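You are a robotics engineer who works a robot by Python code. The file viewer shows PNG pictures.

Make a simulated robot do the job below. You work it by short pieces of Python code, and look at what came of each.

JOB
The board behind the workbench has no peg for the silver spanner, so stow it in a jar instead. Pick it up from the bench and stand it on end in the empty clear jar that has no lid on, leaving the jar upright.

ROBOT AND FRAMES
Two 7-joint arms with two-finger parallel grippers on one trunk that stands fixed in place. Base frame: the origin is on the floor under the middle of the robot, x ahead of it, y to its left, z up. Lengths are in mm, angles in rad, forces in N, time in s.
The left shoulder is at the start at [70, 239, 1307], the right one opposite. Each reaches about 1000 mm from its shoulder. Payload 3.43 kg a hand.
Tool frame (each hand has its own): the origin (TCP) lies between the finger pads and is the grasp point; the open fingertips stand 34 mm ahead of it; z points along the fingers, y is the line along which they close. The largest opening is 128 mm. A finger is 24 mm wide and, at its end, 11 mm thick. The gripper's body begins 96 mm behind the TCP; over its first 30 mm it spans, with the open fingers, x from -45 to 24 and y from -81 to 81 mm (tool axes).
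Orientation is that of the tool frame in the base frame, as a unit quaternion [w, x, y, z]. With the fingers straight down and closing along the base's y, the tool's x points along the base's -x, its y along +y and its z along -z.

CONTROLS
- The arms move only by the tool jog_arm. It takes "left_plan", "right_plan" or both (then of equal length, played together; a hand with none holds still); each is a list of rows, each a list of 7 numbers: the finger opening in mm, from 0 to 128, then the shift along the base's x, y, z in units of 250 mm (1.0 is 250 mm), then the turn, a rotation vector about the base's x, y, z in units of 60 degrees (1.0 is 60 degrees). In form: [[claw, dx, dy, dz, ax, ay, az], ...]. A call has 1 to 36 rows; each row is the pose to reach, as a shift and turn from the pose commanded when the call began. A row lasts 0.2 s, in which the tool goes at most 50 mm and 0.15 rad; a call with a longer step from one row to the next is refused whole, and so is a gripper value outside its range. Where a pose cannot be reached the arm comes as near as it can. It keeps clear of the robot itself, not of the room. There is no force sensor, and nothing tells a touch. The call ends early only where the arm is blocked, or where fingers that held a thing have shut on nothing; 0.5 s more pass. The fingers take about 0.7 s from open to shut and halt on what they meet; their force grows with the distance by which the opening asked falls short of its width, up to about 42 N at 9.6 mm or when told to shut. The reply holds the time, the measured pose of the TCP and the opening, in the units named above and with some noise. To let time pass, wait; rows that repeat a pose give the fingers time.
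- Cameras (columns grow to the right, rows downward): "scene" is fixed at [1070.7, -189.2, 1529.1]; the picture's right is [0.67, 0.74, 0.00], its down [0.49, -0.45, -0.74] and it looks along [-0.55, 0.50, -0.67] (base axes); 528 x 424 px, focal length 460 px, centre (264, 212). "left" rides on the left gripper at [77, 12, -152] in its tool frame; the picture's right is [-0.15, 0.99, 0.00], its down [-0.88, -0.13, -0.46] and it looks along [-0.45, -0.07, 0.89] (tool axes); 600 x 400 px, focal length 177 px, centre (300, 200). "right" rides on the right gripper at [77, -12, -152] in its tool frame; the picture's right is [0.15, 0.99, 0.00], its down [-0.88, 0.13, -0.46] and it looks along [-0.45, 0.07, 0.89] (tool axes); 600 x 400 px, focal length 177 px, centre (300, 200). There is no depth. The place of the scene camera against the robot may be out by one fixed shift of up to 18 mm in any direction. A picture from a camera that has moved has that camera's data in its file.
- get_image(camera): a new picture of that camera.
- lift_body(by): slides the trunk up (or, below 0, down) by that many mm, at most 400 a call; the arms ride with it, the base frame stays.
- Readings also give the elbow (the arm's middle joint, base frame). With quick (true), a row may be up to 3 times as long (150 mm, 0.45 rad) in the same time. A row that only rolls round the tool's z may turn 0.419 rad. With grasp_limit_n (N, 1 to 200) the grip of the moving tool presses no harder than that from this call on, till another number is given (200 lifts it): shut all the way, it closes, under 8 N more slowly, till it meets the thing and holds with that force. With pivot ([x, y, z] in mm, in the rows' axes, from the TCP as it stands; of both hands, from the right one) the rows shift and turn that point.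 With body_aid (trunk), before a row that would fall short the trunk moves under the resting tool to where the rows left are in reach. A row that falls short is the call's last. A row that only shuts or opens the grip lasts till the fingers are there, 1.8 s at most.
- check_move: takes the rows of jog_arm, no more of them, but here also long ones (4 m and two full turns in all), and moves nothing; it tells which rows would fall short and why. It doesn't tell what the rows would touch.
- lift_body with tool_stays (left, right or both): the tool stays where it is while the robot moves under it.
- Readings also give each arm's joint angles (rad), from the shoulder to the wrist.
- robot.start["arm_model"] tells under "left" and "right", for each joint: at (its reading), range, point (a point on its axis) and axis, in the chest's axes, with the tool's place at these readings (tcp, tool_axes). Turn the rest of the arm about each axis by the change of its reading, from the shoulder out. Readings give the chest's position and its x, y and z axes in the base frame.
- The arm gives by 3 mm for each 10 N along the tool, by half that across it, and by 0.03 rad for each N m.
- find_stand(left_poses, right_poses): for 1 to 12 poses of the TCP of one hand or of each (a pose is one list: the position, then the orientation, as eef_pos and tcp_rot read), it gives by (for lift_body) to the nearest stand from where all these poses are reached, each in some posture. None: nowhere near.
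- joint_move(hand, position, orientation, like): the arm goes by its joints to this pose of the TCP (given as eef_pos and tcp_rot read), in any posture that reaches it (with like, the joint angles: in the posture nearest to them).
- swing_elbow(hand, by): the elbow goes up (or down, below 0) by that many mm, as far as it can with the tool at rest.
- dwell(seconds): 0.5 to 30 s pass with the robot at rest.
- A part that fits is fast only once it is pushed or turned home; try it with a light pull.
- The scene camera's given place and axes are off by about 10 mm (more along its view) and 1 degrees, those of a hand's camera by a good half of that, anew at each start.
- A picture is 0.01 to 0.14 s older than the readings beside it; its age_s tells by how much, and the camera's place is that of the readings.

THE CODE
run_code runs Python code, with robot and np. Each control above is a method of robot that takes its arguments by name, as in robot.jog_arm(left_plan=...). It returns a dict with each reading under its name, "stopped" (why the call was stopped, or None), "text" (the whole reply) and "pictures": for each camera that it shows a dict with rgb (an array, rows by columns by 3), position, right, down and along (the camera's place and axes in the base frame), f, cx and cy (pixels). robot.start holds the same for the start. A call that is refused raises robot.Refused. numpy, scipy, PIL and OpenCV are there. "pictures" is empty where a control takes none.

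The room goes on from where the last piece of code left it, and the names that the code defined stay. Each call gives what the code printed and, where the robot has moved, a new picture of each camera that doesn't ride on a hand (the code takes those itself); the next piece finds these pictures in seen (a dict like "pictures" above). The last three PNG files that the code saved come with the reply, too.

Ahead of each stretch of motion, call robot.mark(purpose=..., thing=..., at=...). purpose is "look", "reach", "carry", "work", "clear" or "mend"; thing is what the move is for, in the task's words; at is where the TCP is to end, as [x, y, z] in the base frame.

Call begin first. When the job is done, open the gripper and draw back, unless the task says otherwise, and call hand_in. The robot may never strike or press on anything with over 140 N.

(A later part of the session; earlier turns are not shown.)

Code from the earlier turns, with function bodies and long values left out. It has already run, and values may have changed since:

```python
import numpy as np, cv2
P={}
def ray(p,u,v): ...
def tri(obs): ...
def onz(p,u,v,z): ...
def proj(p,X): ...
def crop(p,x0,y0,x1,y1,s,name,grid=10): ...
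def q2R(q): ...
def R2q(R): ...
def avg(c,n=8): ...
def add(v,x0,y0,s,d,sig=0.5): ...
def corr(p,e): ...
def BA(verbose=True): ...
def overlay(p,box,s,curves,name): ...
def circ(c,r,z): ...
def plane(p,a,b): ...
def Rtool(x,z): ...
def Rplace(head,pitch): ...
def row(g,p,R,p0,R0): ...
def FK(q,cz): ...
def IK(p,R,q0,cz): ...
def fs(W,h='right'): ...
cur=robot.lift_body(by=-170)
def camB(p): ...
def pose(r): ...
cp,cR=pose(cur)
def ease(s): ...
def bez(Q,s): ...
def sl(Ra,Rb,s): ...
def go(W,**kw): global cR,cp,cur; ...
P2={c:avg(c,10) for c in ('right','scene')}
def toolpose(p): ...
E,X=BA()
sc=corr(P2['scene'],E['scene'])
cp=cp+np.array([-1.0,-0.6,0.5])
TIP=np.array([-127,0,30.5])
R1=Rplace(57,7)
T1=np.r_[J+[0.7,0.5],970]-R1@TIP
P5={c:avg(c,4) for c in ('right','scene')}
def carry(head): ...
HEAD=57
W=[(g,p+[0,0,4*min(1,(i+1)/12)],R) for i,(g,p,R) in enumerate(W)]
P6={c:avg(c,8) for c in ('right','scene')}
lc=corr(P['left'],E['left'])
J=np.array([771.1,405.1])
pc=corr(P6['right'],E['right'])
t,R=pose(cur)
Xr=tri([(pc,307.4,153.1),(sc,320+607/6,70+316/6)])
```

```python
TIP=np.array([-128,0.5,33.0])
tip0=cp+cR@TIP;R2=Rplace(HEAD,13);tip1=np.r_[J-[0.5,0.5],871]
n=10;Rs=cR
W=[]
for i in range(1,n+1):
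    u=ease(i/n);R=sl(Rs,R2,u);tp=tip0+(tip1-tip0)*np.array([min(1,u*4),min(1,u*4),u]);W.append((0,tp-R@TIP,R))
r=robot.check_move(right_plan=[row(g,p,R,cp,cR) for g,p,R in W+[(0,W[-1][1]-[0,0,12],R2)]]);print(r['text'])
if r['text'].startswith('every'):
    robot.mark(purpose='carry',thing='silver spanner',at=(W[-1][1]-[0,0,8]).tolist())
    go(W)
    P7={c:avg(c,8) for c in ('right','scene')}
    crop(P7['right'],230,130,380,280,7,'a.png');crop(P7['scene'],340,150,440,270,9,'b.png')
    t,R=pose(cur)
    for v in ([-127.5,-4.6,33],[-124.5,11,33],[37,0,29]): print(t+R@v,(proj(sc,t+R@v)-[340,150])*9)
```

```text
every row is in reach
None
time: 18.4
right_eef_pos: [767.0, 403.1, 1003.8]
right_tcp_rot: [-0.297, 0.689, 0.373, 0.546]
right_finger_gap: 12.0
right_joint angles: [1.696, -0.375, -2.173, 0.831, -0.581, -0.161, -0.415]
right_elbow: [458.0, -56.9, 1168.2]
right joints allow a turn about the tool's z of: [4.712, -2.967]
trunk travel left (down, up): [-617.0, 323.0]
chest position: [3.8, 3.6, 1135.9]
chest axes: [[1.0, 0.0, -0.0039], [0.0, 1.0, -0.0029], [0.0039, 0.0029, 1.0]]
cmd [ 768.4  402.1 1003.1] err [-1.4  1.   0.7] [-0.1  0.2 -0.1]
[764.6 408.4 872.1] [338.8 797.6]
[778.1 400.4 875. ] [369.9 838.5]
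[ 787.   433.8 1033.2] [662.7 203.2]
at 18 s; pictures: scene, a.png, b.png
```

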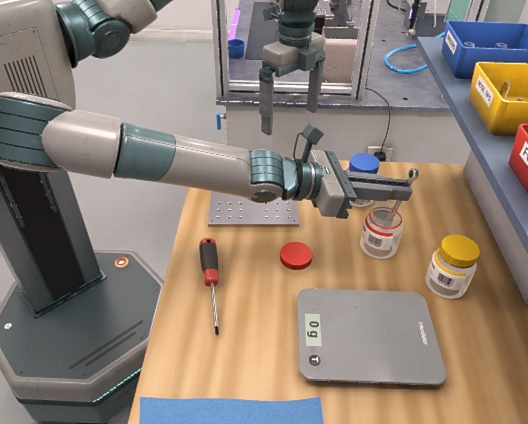

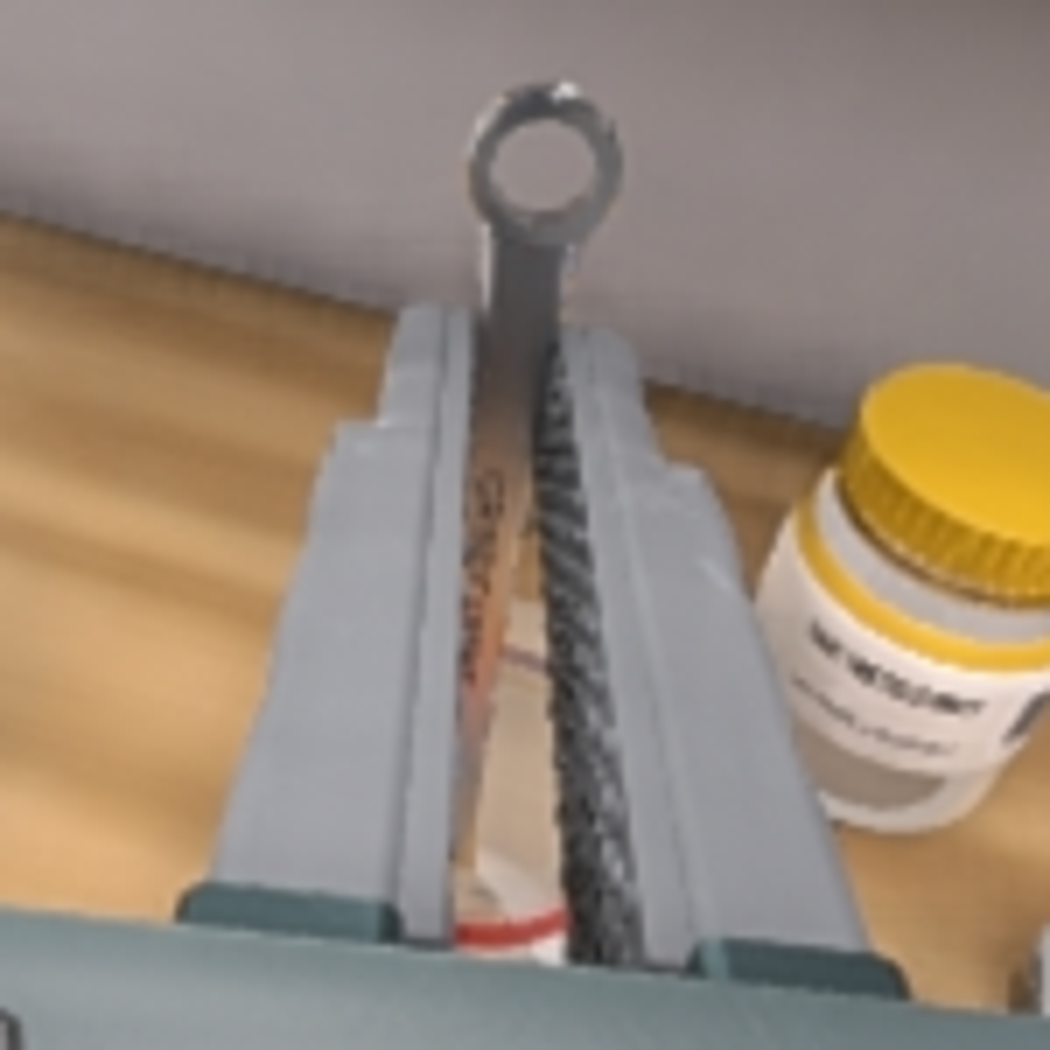

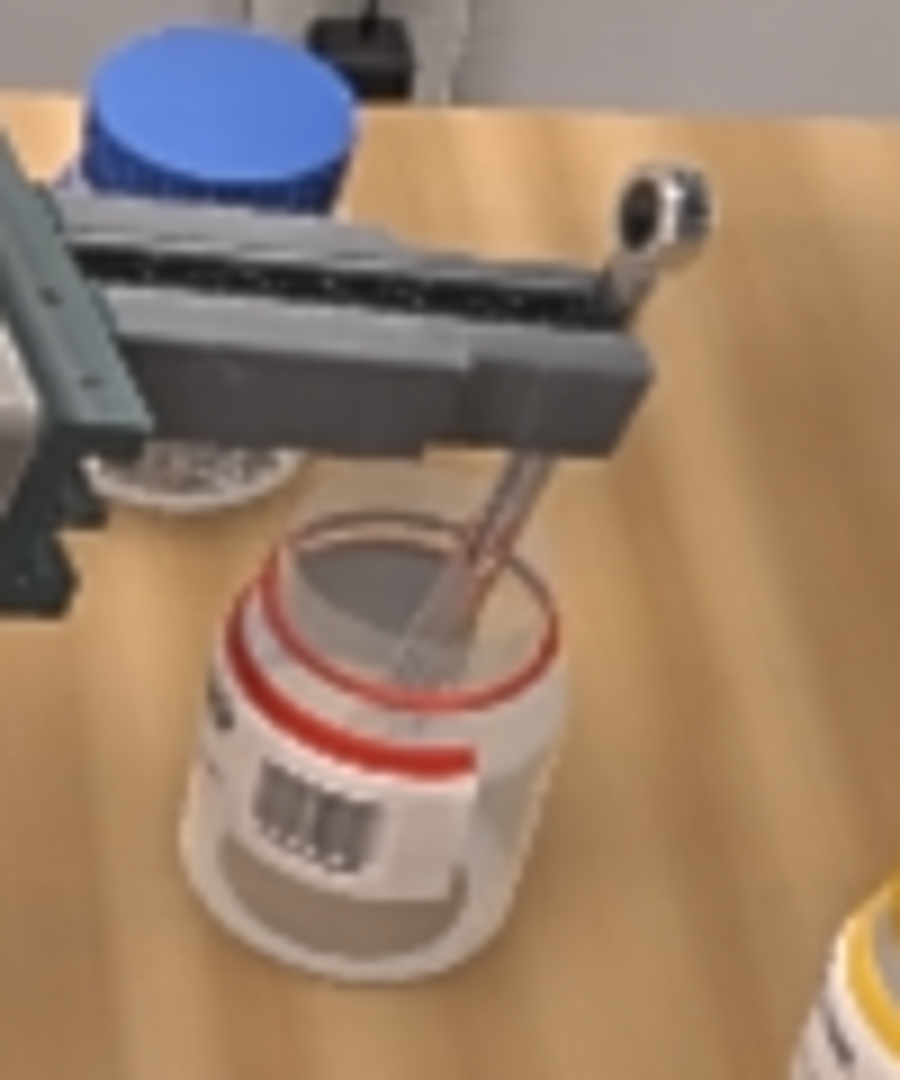

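```python
d=np.array([1.5,1.0,-9.5])
robot.mark(purpose='carry',thing='silver spanner',at=(cp+d).tolist())
go([(0,cp+d*u,cR) for u in (0.45,0.8,1)])
P8={c:avg(c,8) for c in ('right','scene')}
crop(P8['right'],230,130,380,280,7,'a.png');crop(P8['scene'],340,150,440,270,9,'b.png')
t,R=pose(cur)
for v in ([-127.5,-4.6,33],[-124.5,11,33],[37,0,29]): print(t+R@v,(proj(sc,t+R@v)-[340,150])*9)
```

```text
None
time: 19.4
right_eef_pos: [770.0, 404.1, 996.2]
right_tcp_rot: [-0.297, 0.689, 0.372, 0.546]
right_finger_gap: 12.0
right_joint angles: [1.669, -0.377, -2.154, 0.808, -0.607, -0.152, -0.424]
right_elbow: [458.5, -56.3, 1154.5]
right joints allow a turn about the tool's z of: [4.712, -2.967]
trunk travel left (down, up): [-617.0, 323.0]
chest position: [3.9, 4.2, 1135.8]
chest axes: [[1.0, 0.0, -0.0034], [0.0, 1.0, -0.0026], [0.0034, 0.0026, 1.0]]
cmd [769.9 403.1 993.6] err [0.1 1.  2.6] [-0.   0.2 -0.1]
[767.6 409.5 864.6] [346.7 826.6]
[781.  401.6 867.4] [377.7 867.9]
[ 790.1  434.7 1025.7] [670.  239.8]
at 19 s; pictures: scene, a.png, b.png
```

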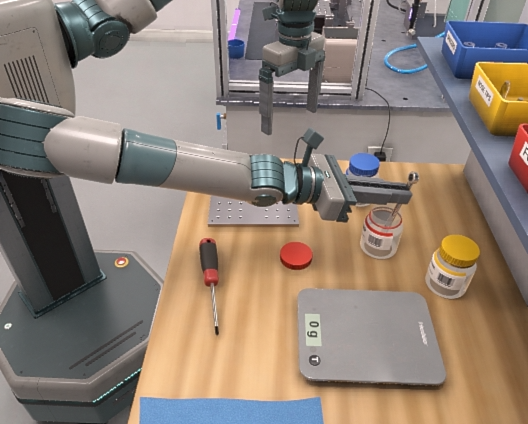

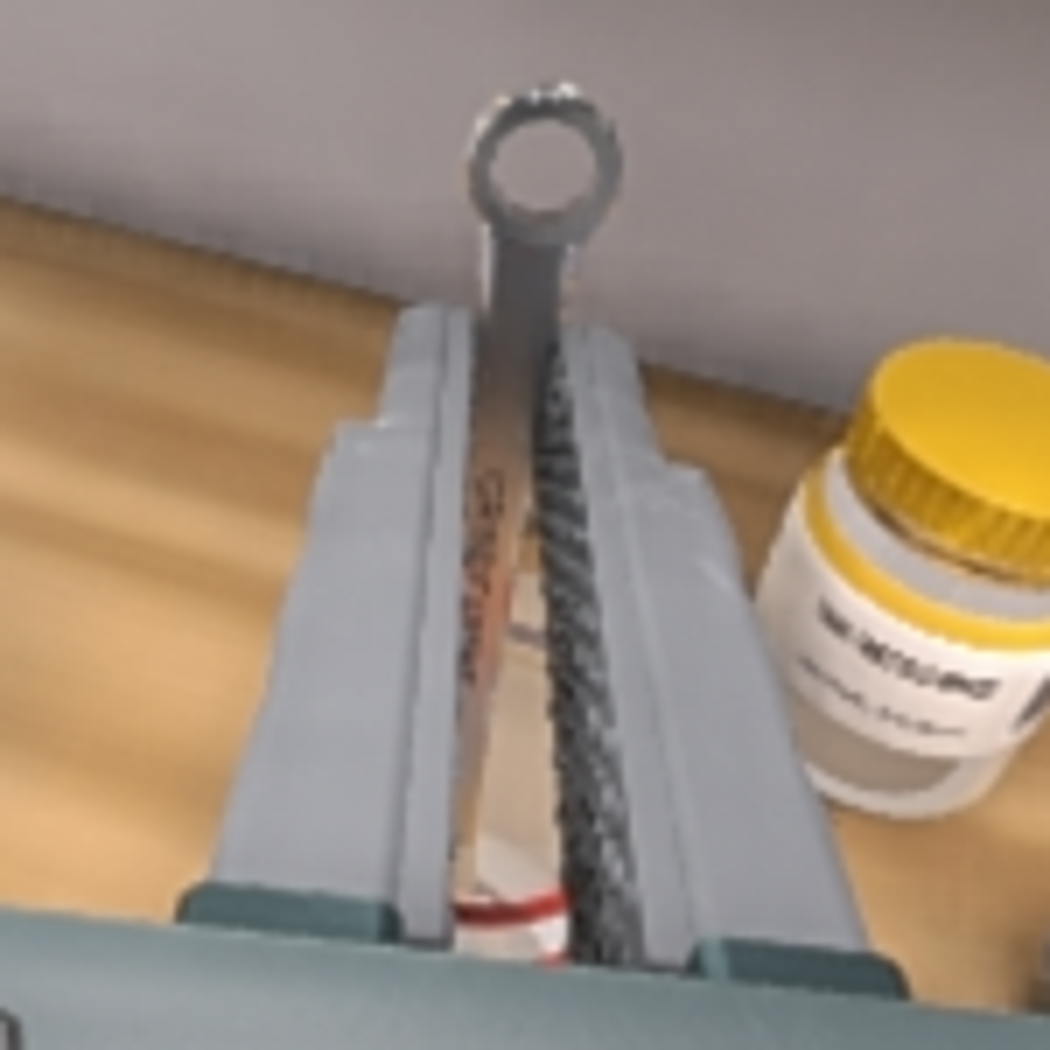

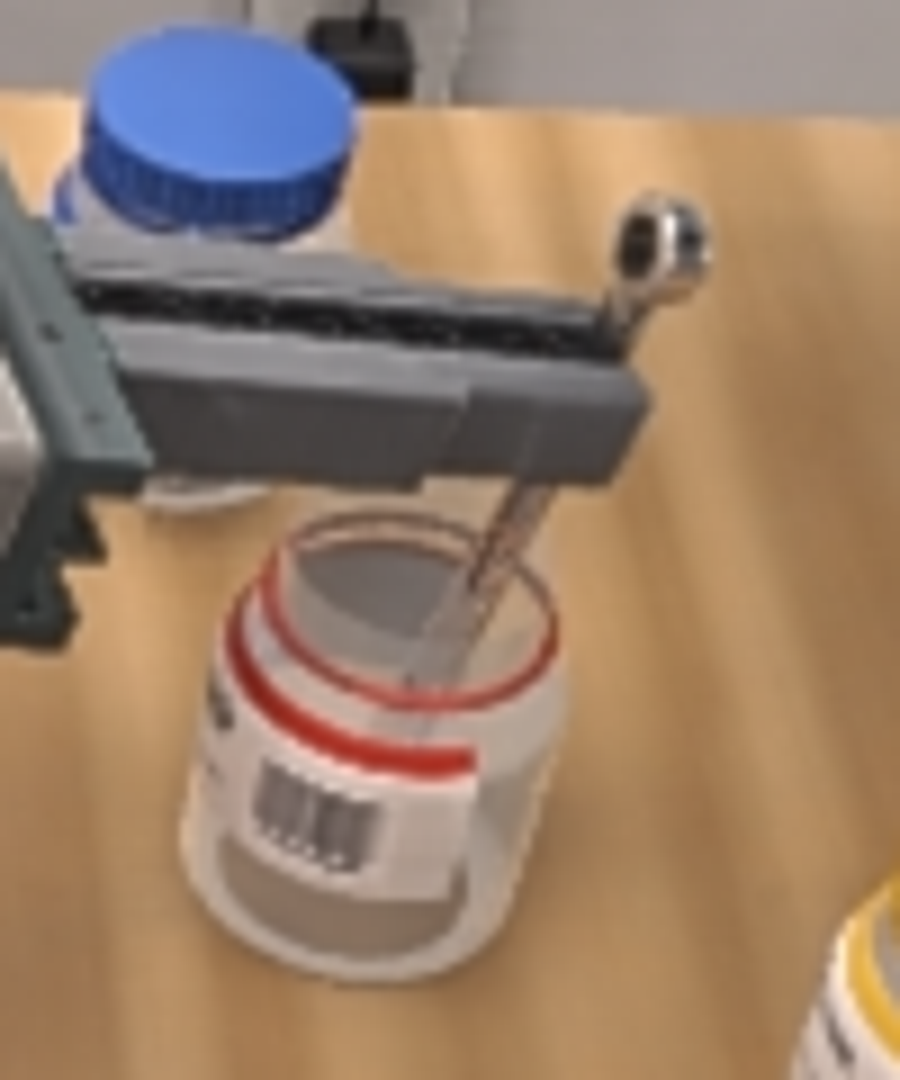

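```python
back=-cR[:,2]*100+np.array([0,0,25])
W=[(g,cp,cR) for g in (15,21,34)]+[(min(60,34+9*i),cp+back*ease(i/6),cR) for i in range(1,7)]
r=robot.check_move(right_plan=[row(g,p,R,cp,cR) for g,p,R in W]);print(r['text'])
if r['text'].startswith('every'):
    robot.mark(purpose='clear',thing='silver spanner',at=(cp+back).tolist())
    go(W)
    P9={c:avg(c,8) for c in ('right','scene')}
    crop(P9['right'],200,130,400,280,6,'a.png');crop(P9['scene'],340,150,440,270,9,'b.png');crop(P9['scene'],0,0,528,424,2,'c.png')
```

```text
every row is in reach
None
time: 23.1
right_eef_pos: [715.7, 322.6, 1039.2]
right_tcp_rot: [-0.296, 0.69, 0.372, 0.545]
right_finger_gap: 60.1
right_joint angles: [1.915, -0.161, -2.21, 1.377, -0.318, -0.414, -0.595]
right_elbow: [469.8, -145.6, 1261.5]
right joints allow a turn about the tool's z of: [4.887, -2.967]
trunk travel left (down, up): [-617.0, 323.0]
chest position: [4.3, 4.0, 1136.3]
chest axes: [[1.0, 0.0, -0.0038], [0.0, 1.0, -0.0024], [0.0038, 0.0024, 1.0]]
cmd [ 716.8  321.3 1041.1] err [-1.1  1.3 -1.9] [-0.2  0.3 -0.2]
at 23 s; pictures: scene, a.png, b.png, c.png
```

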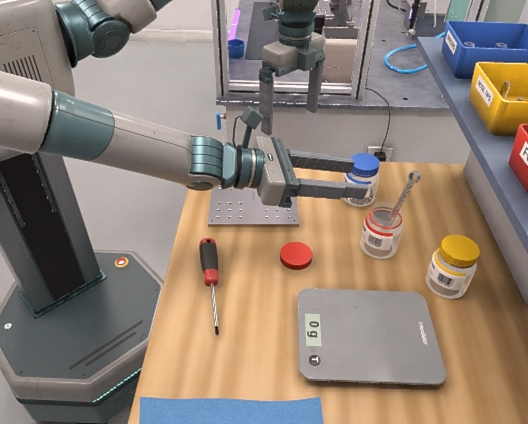

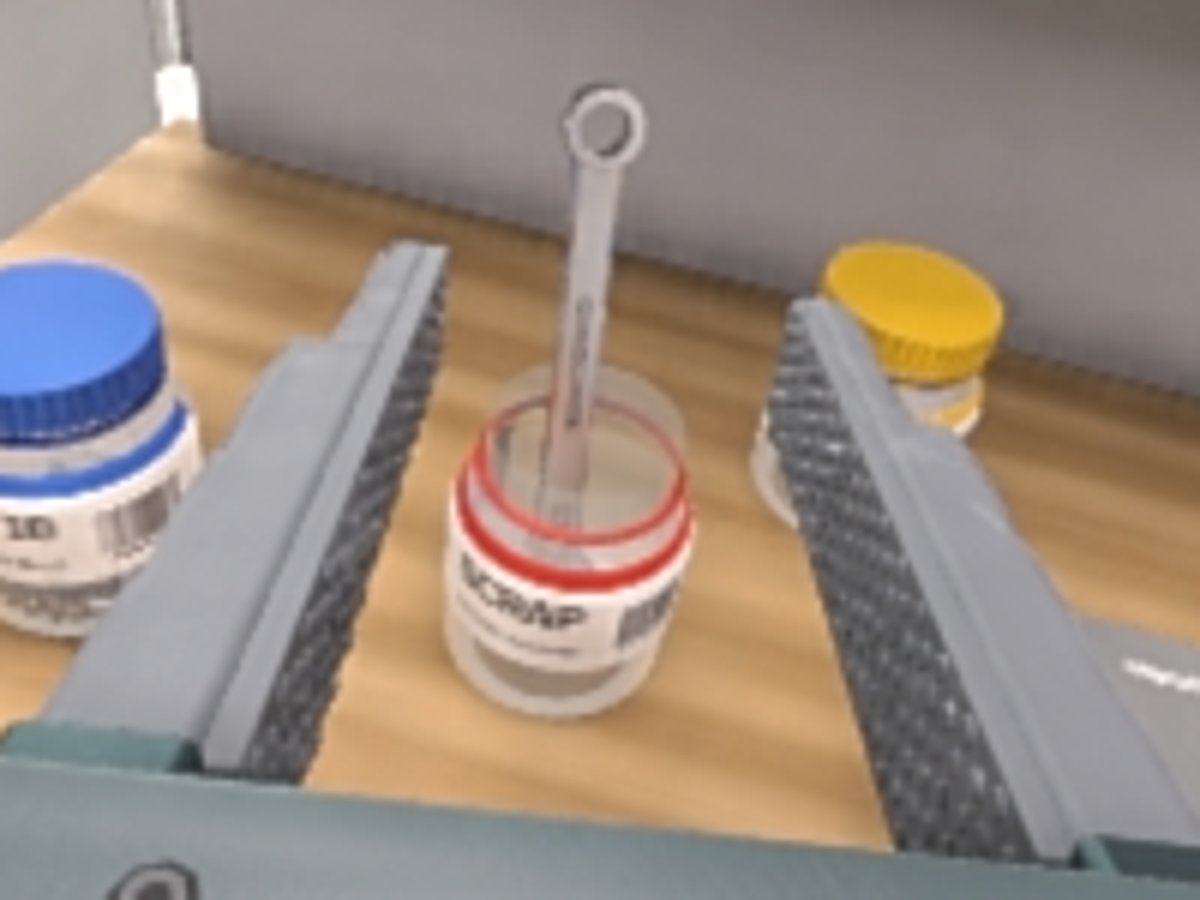

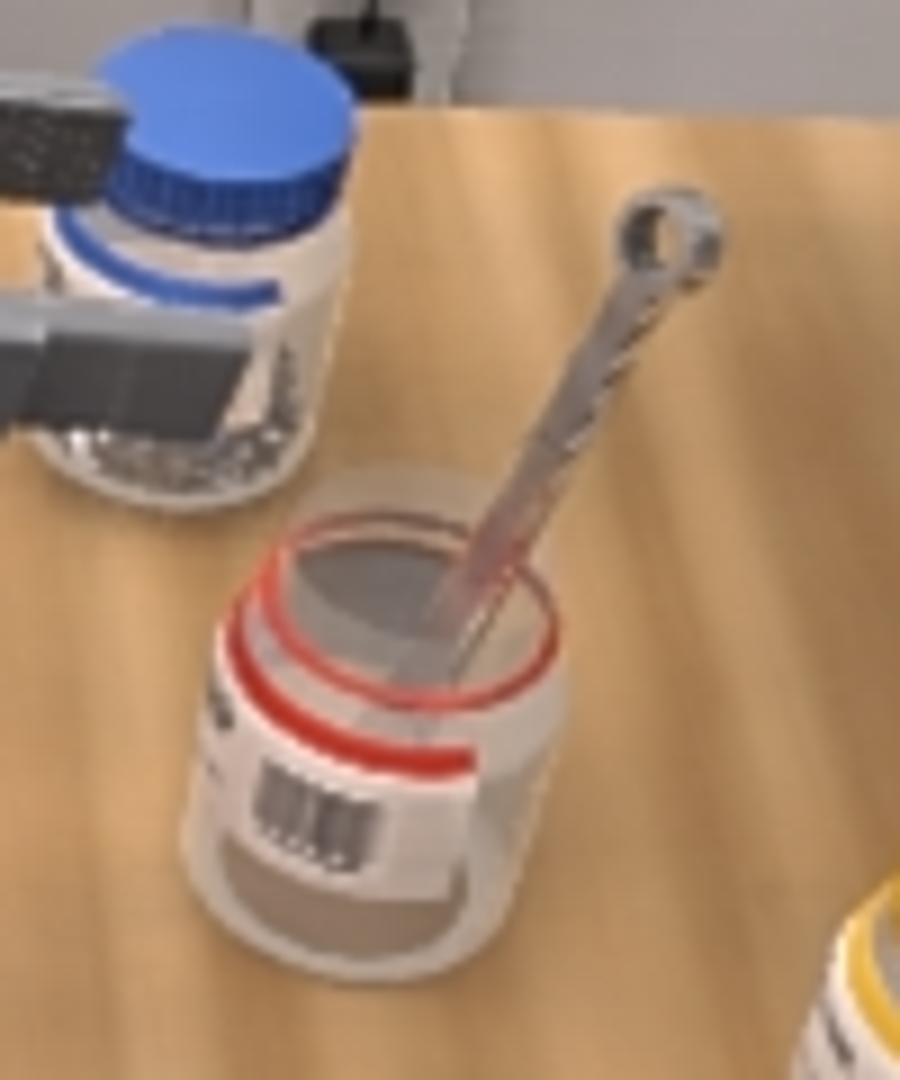

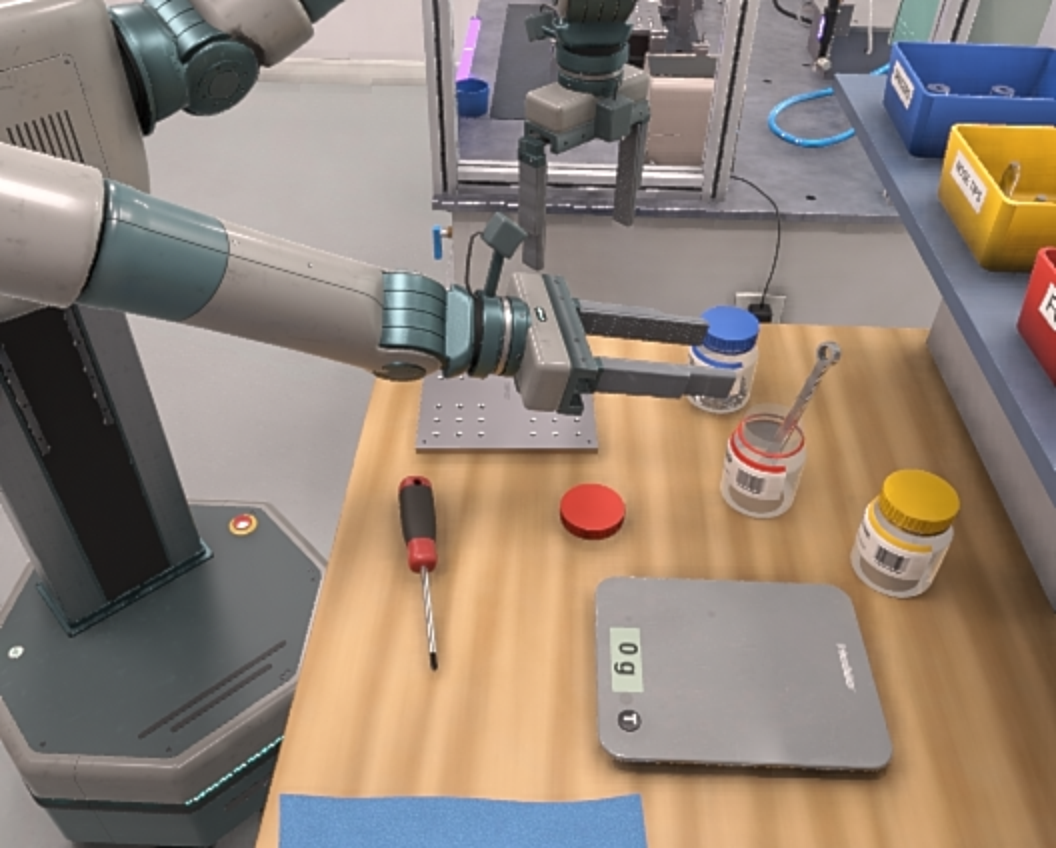

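Request:
hand_in()

```text
Handed in.
```

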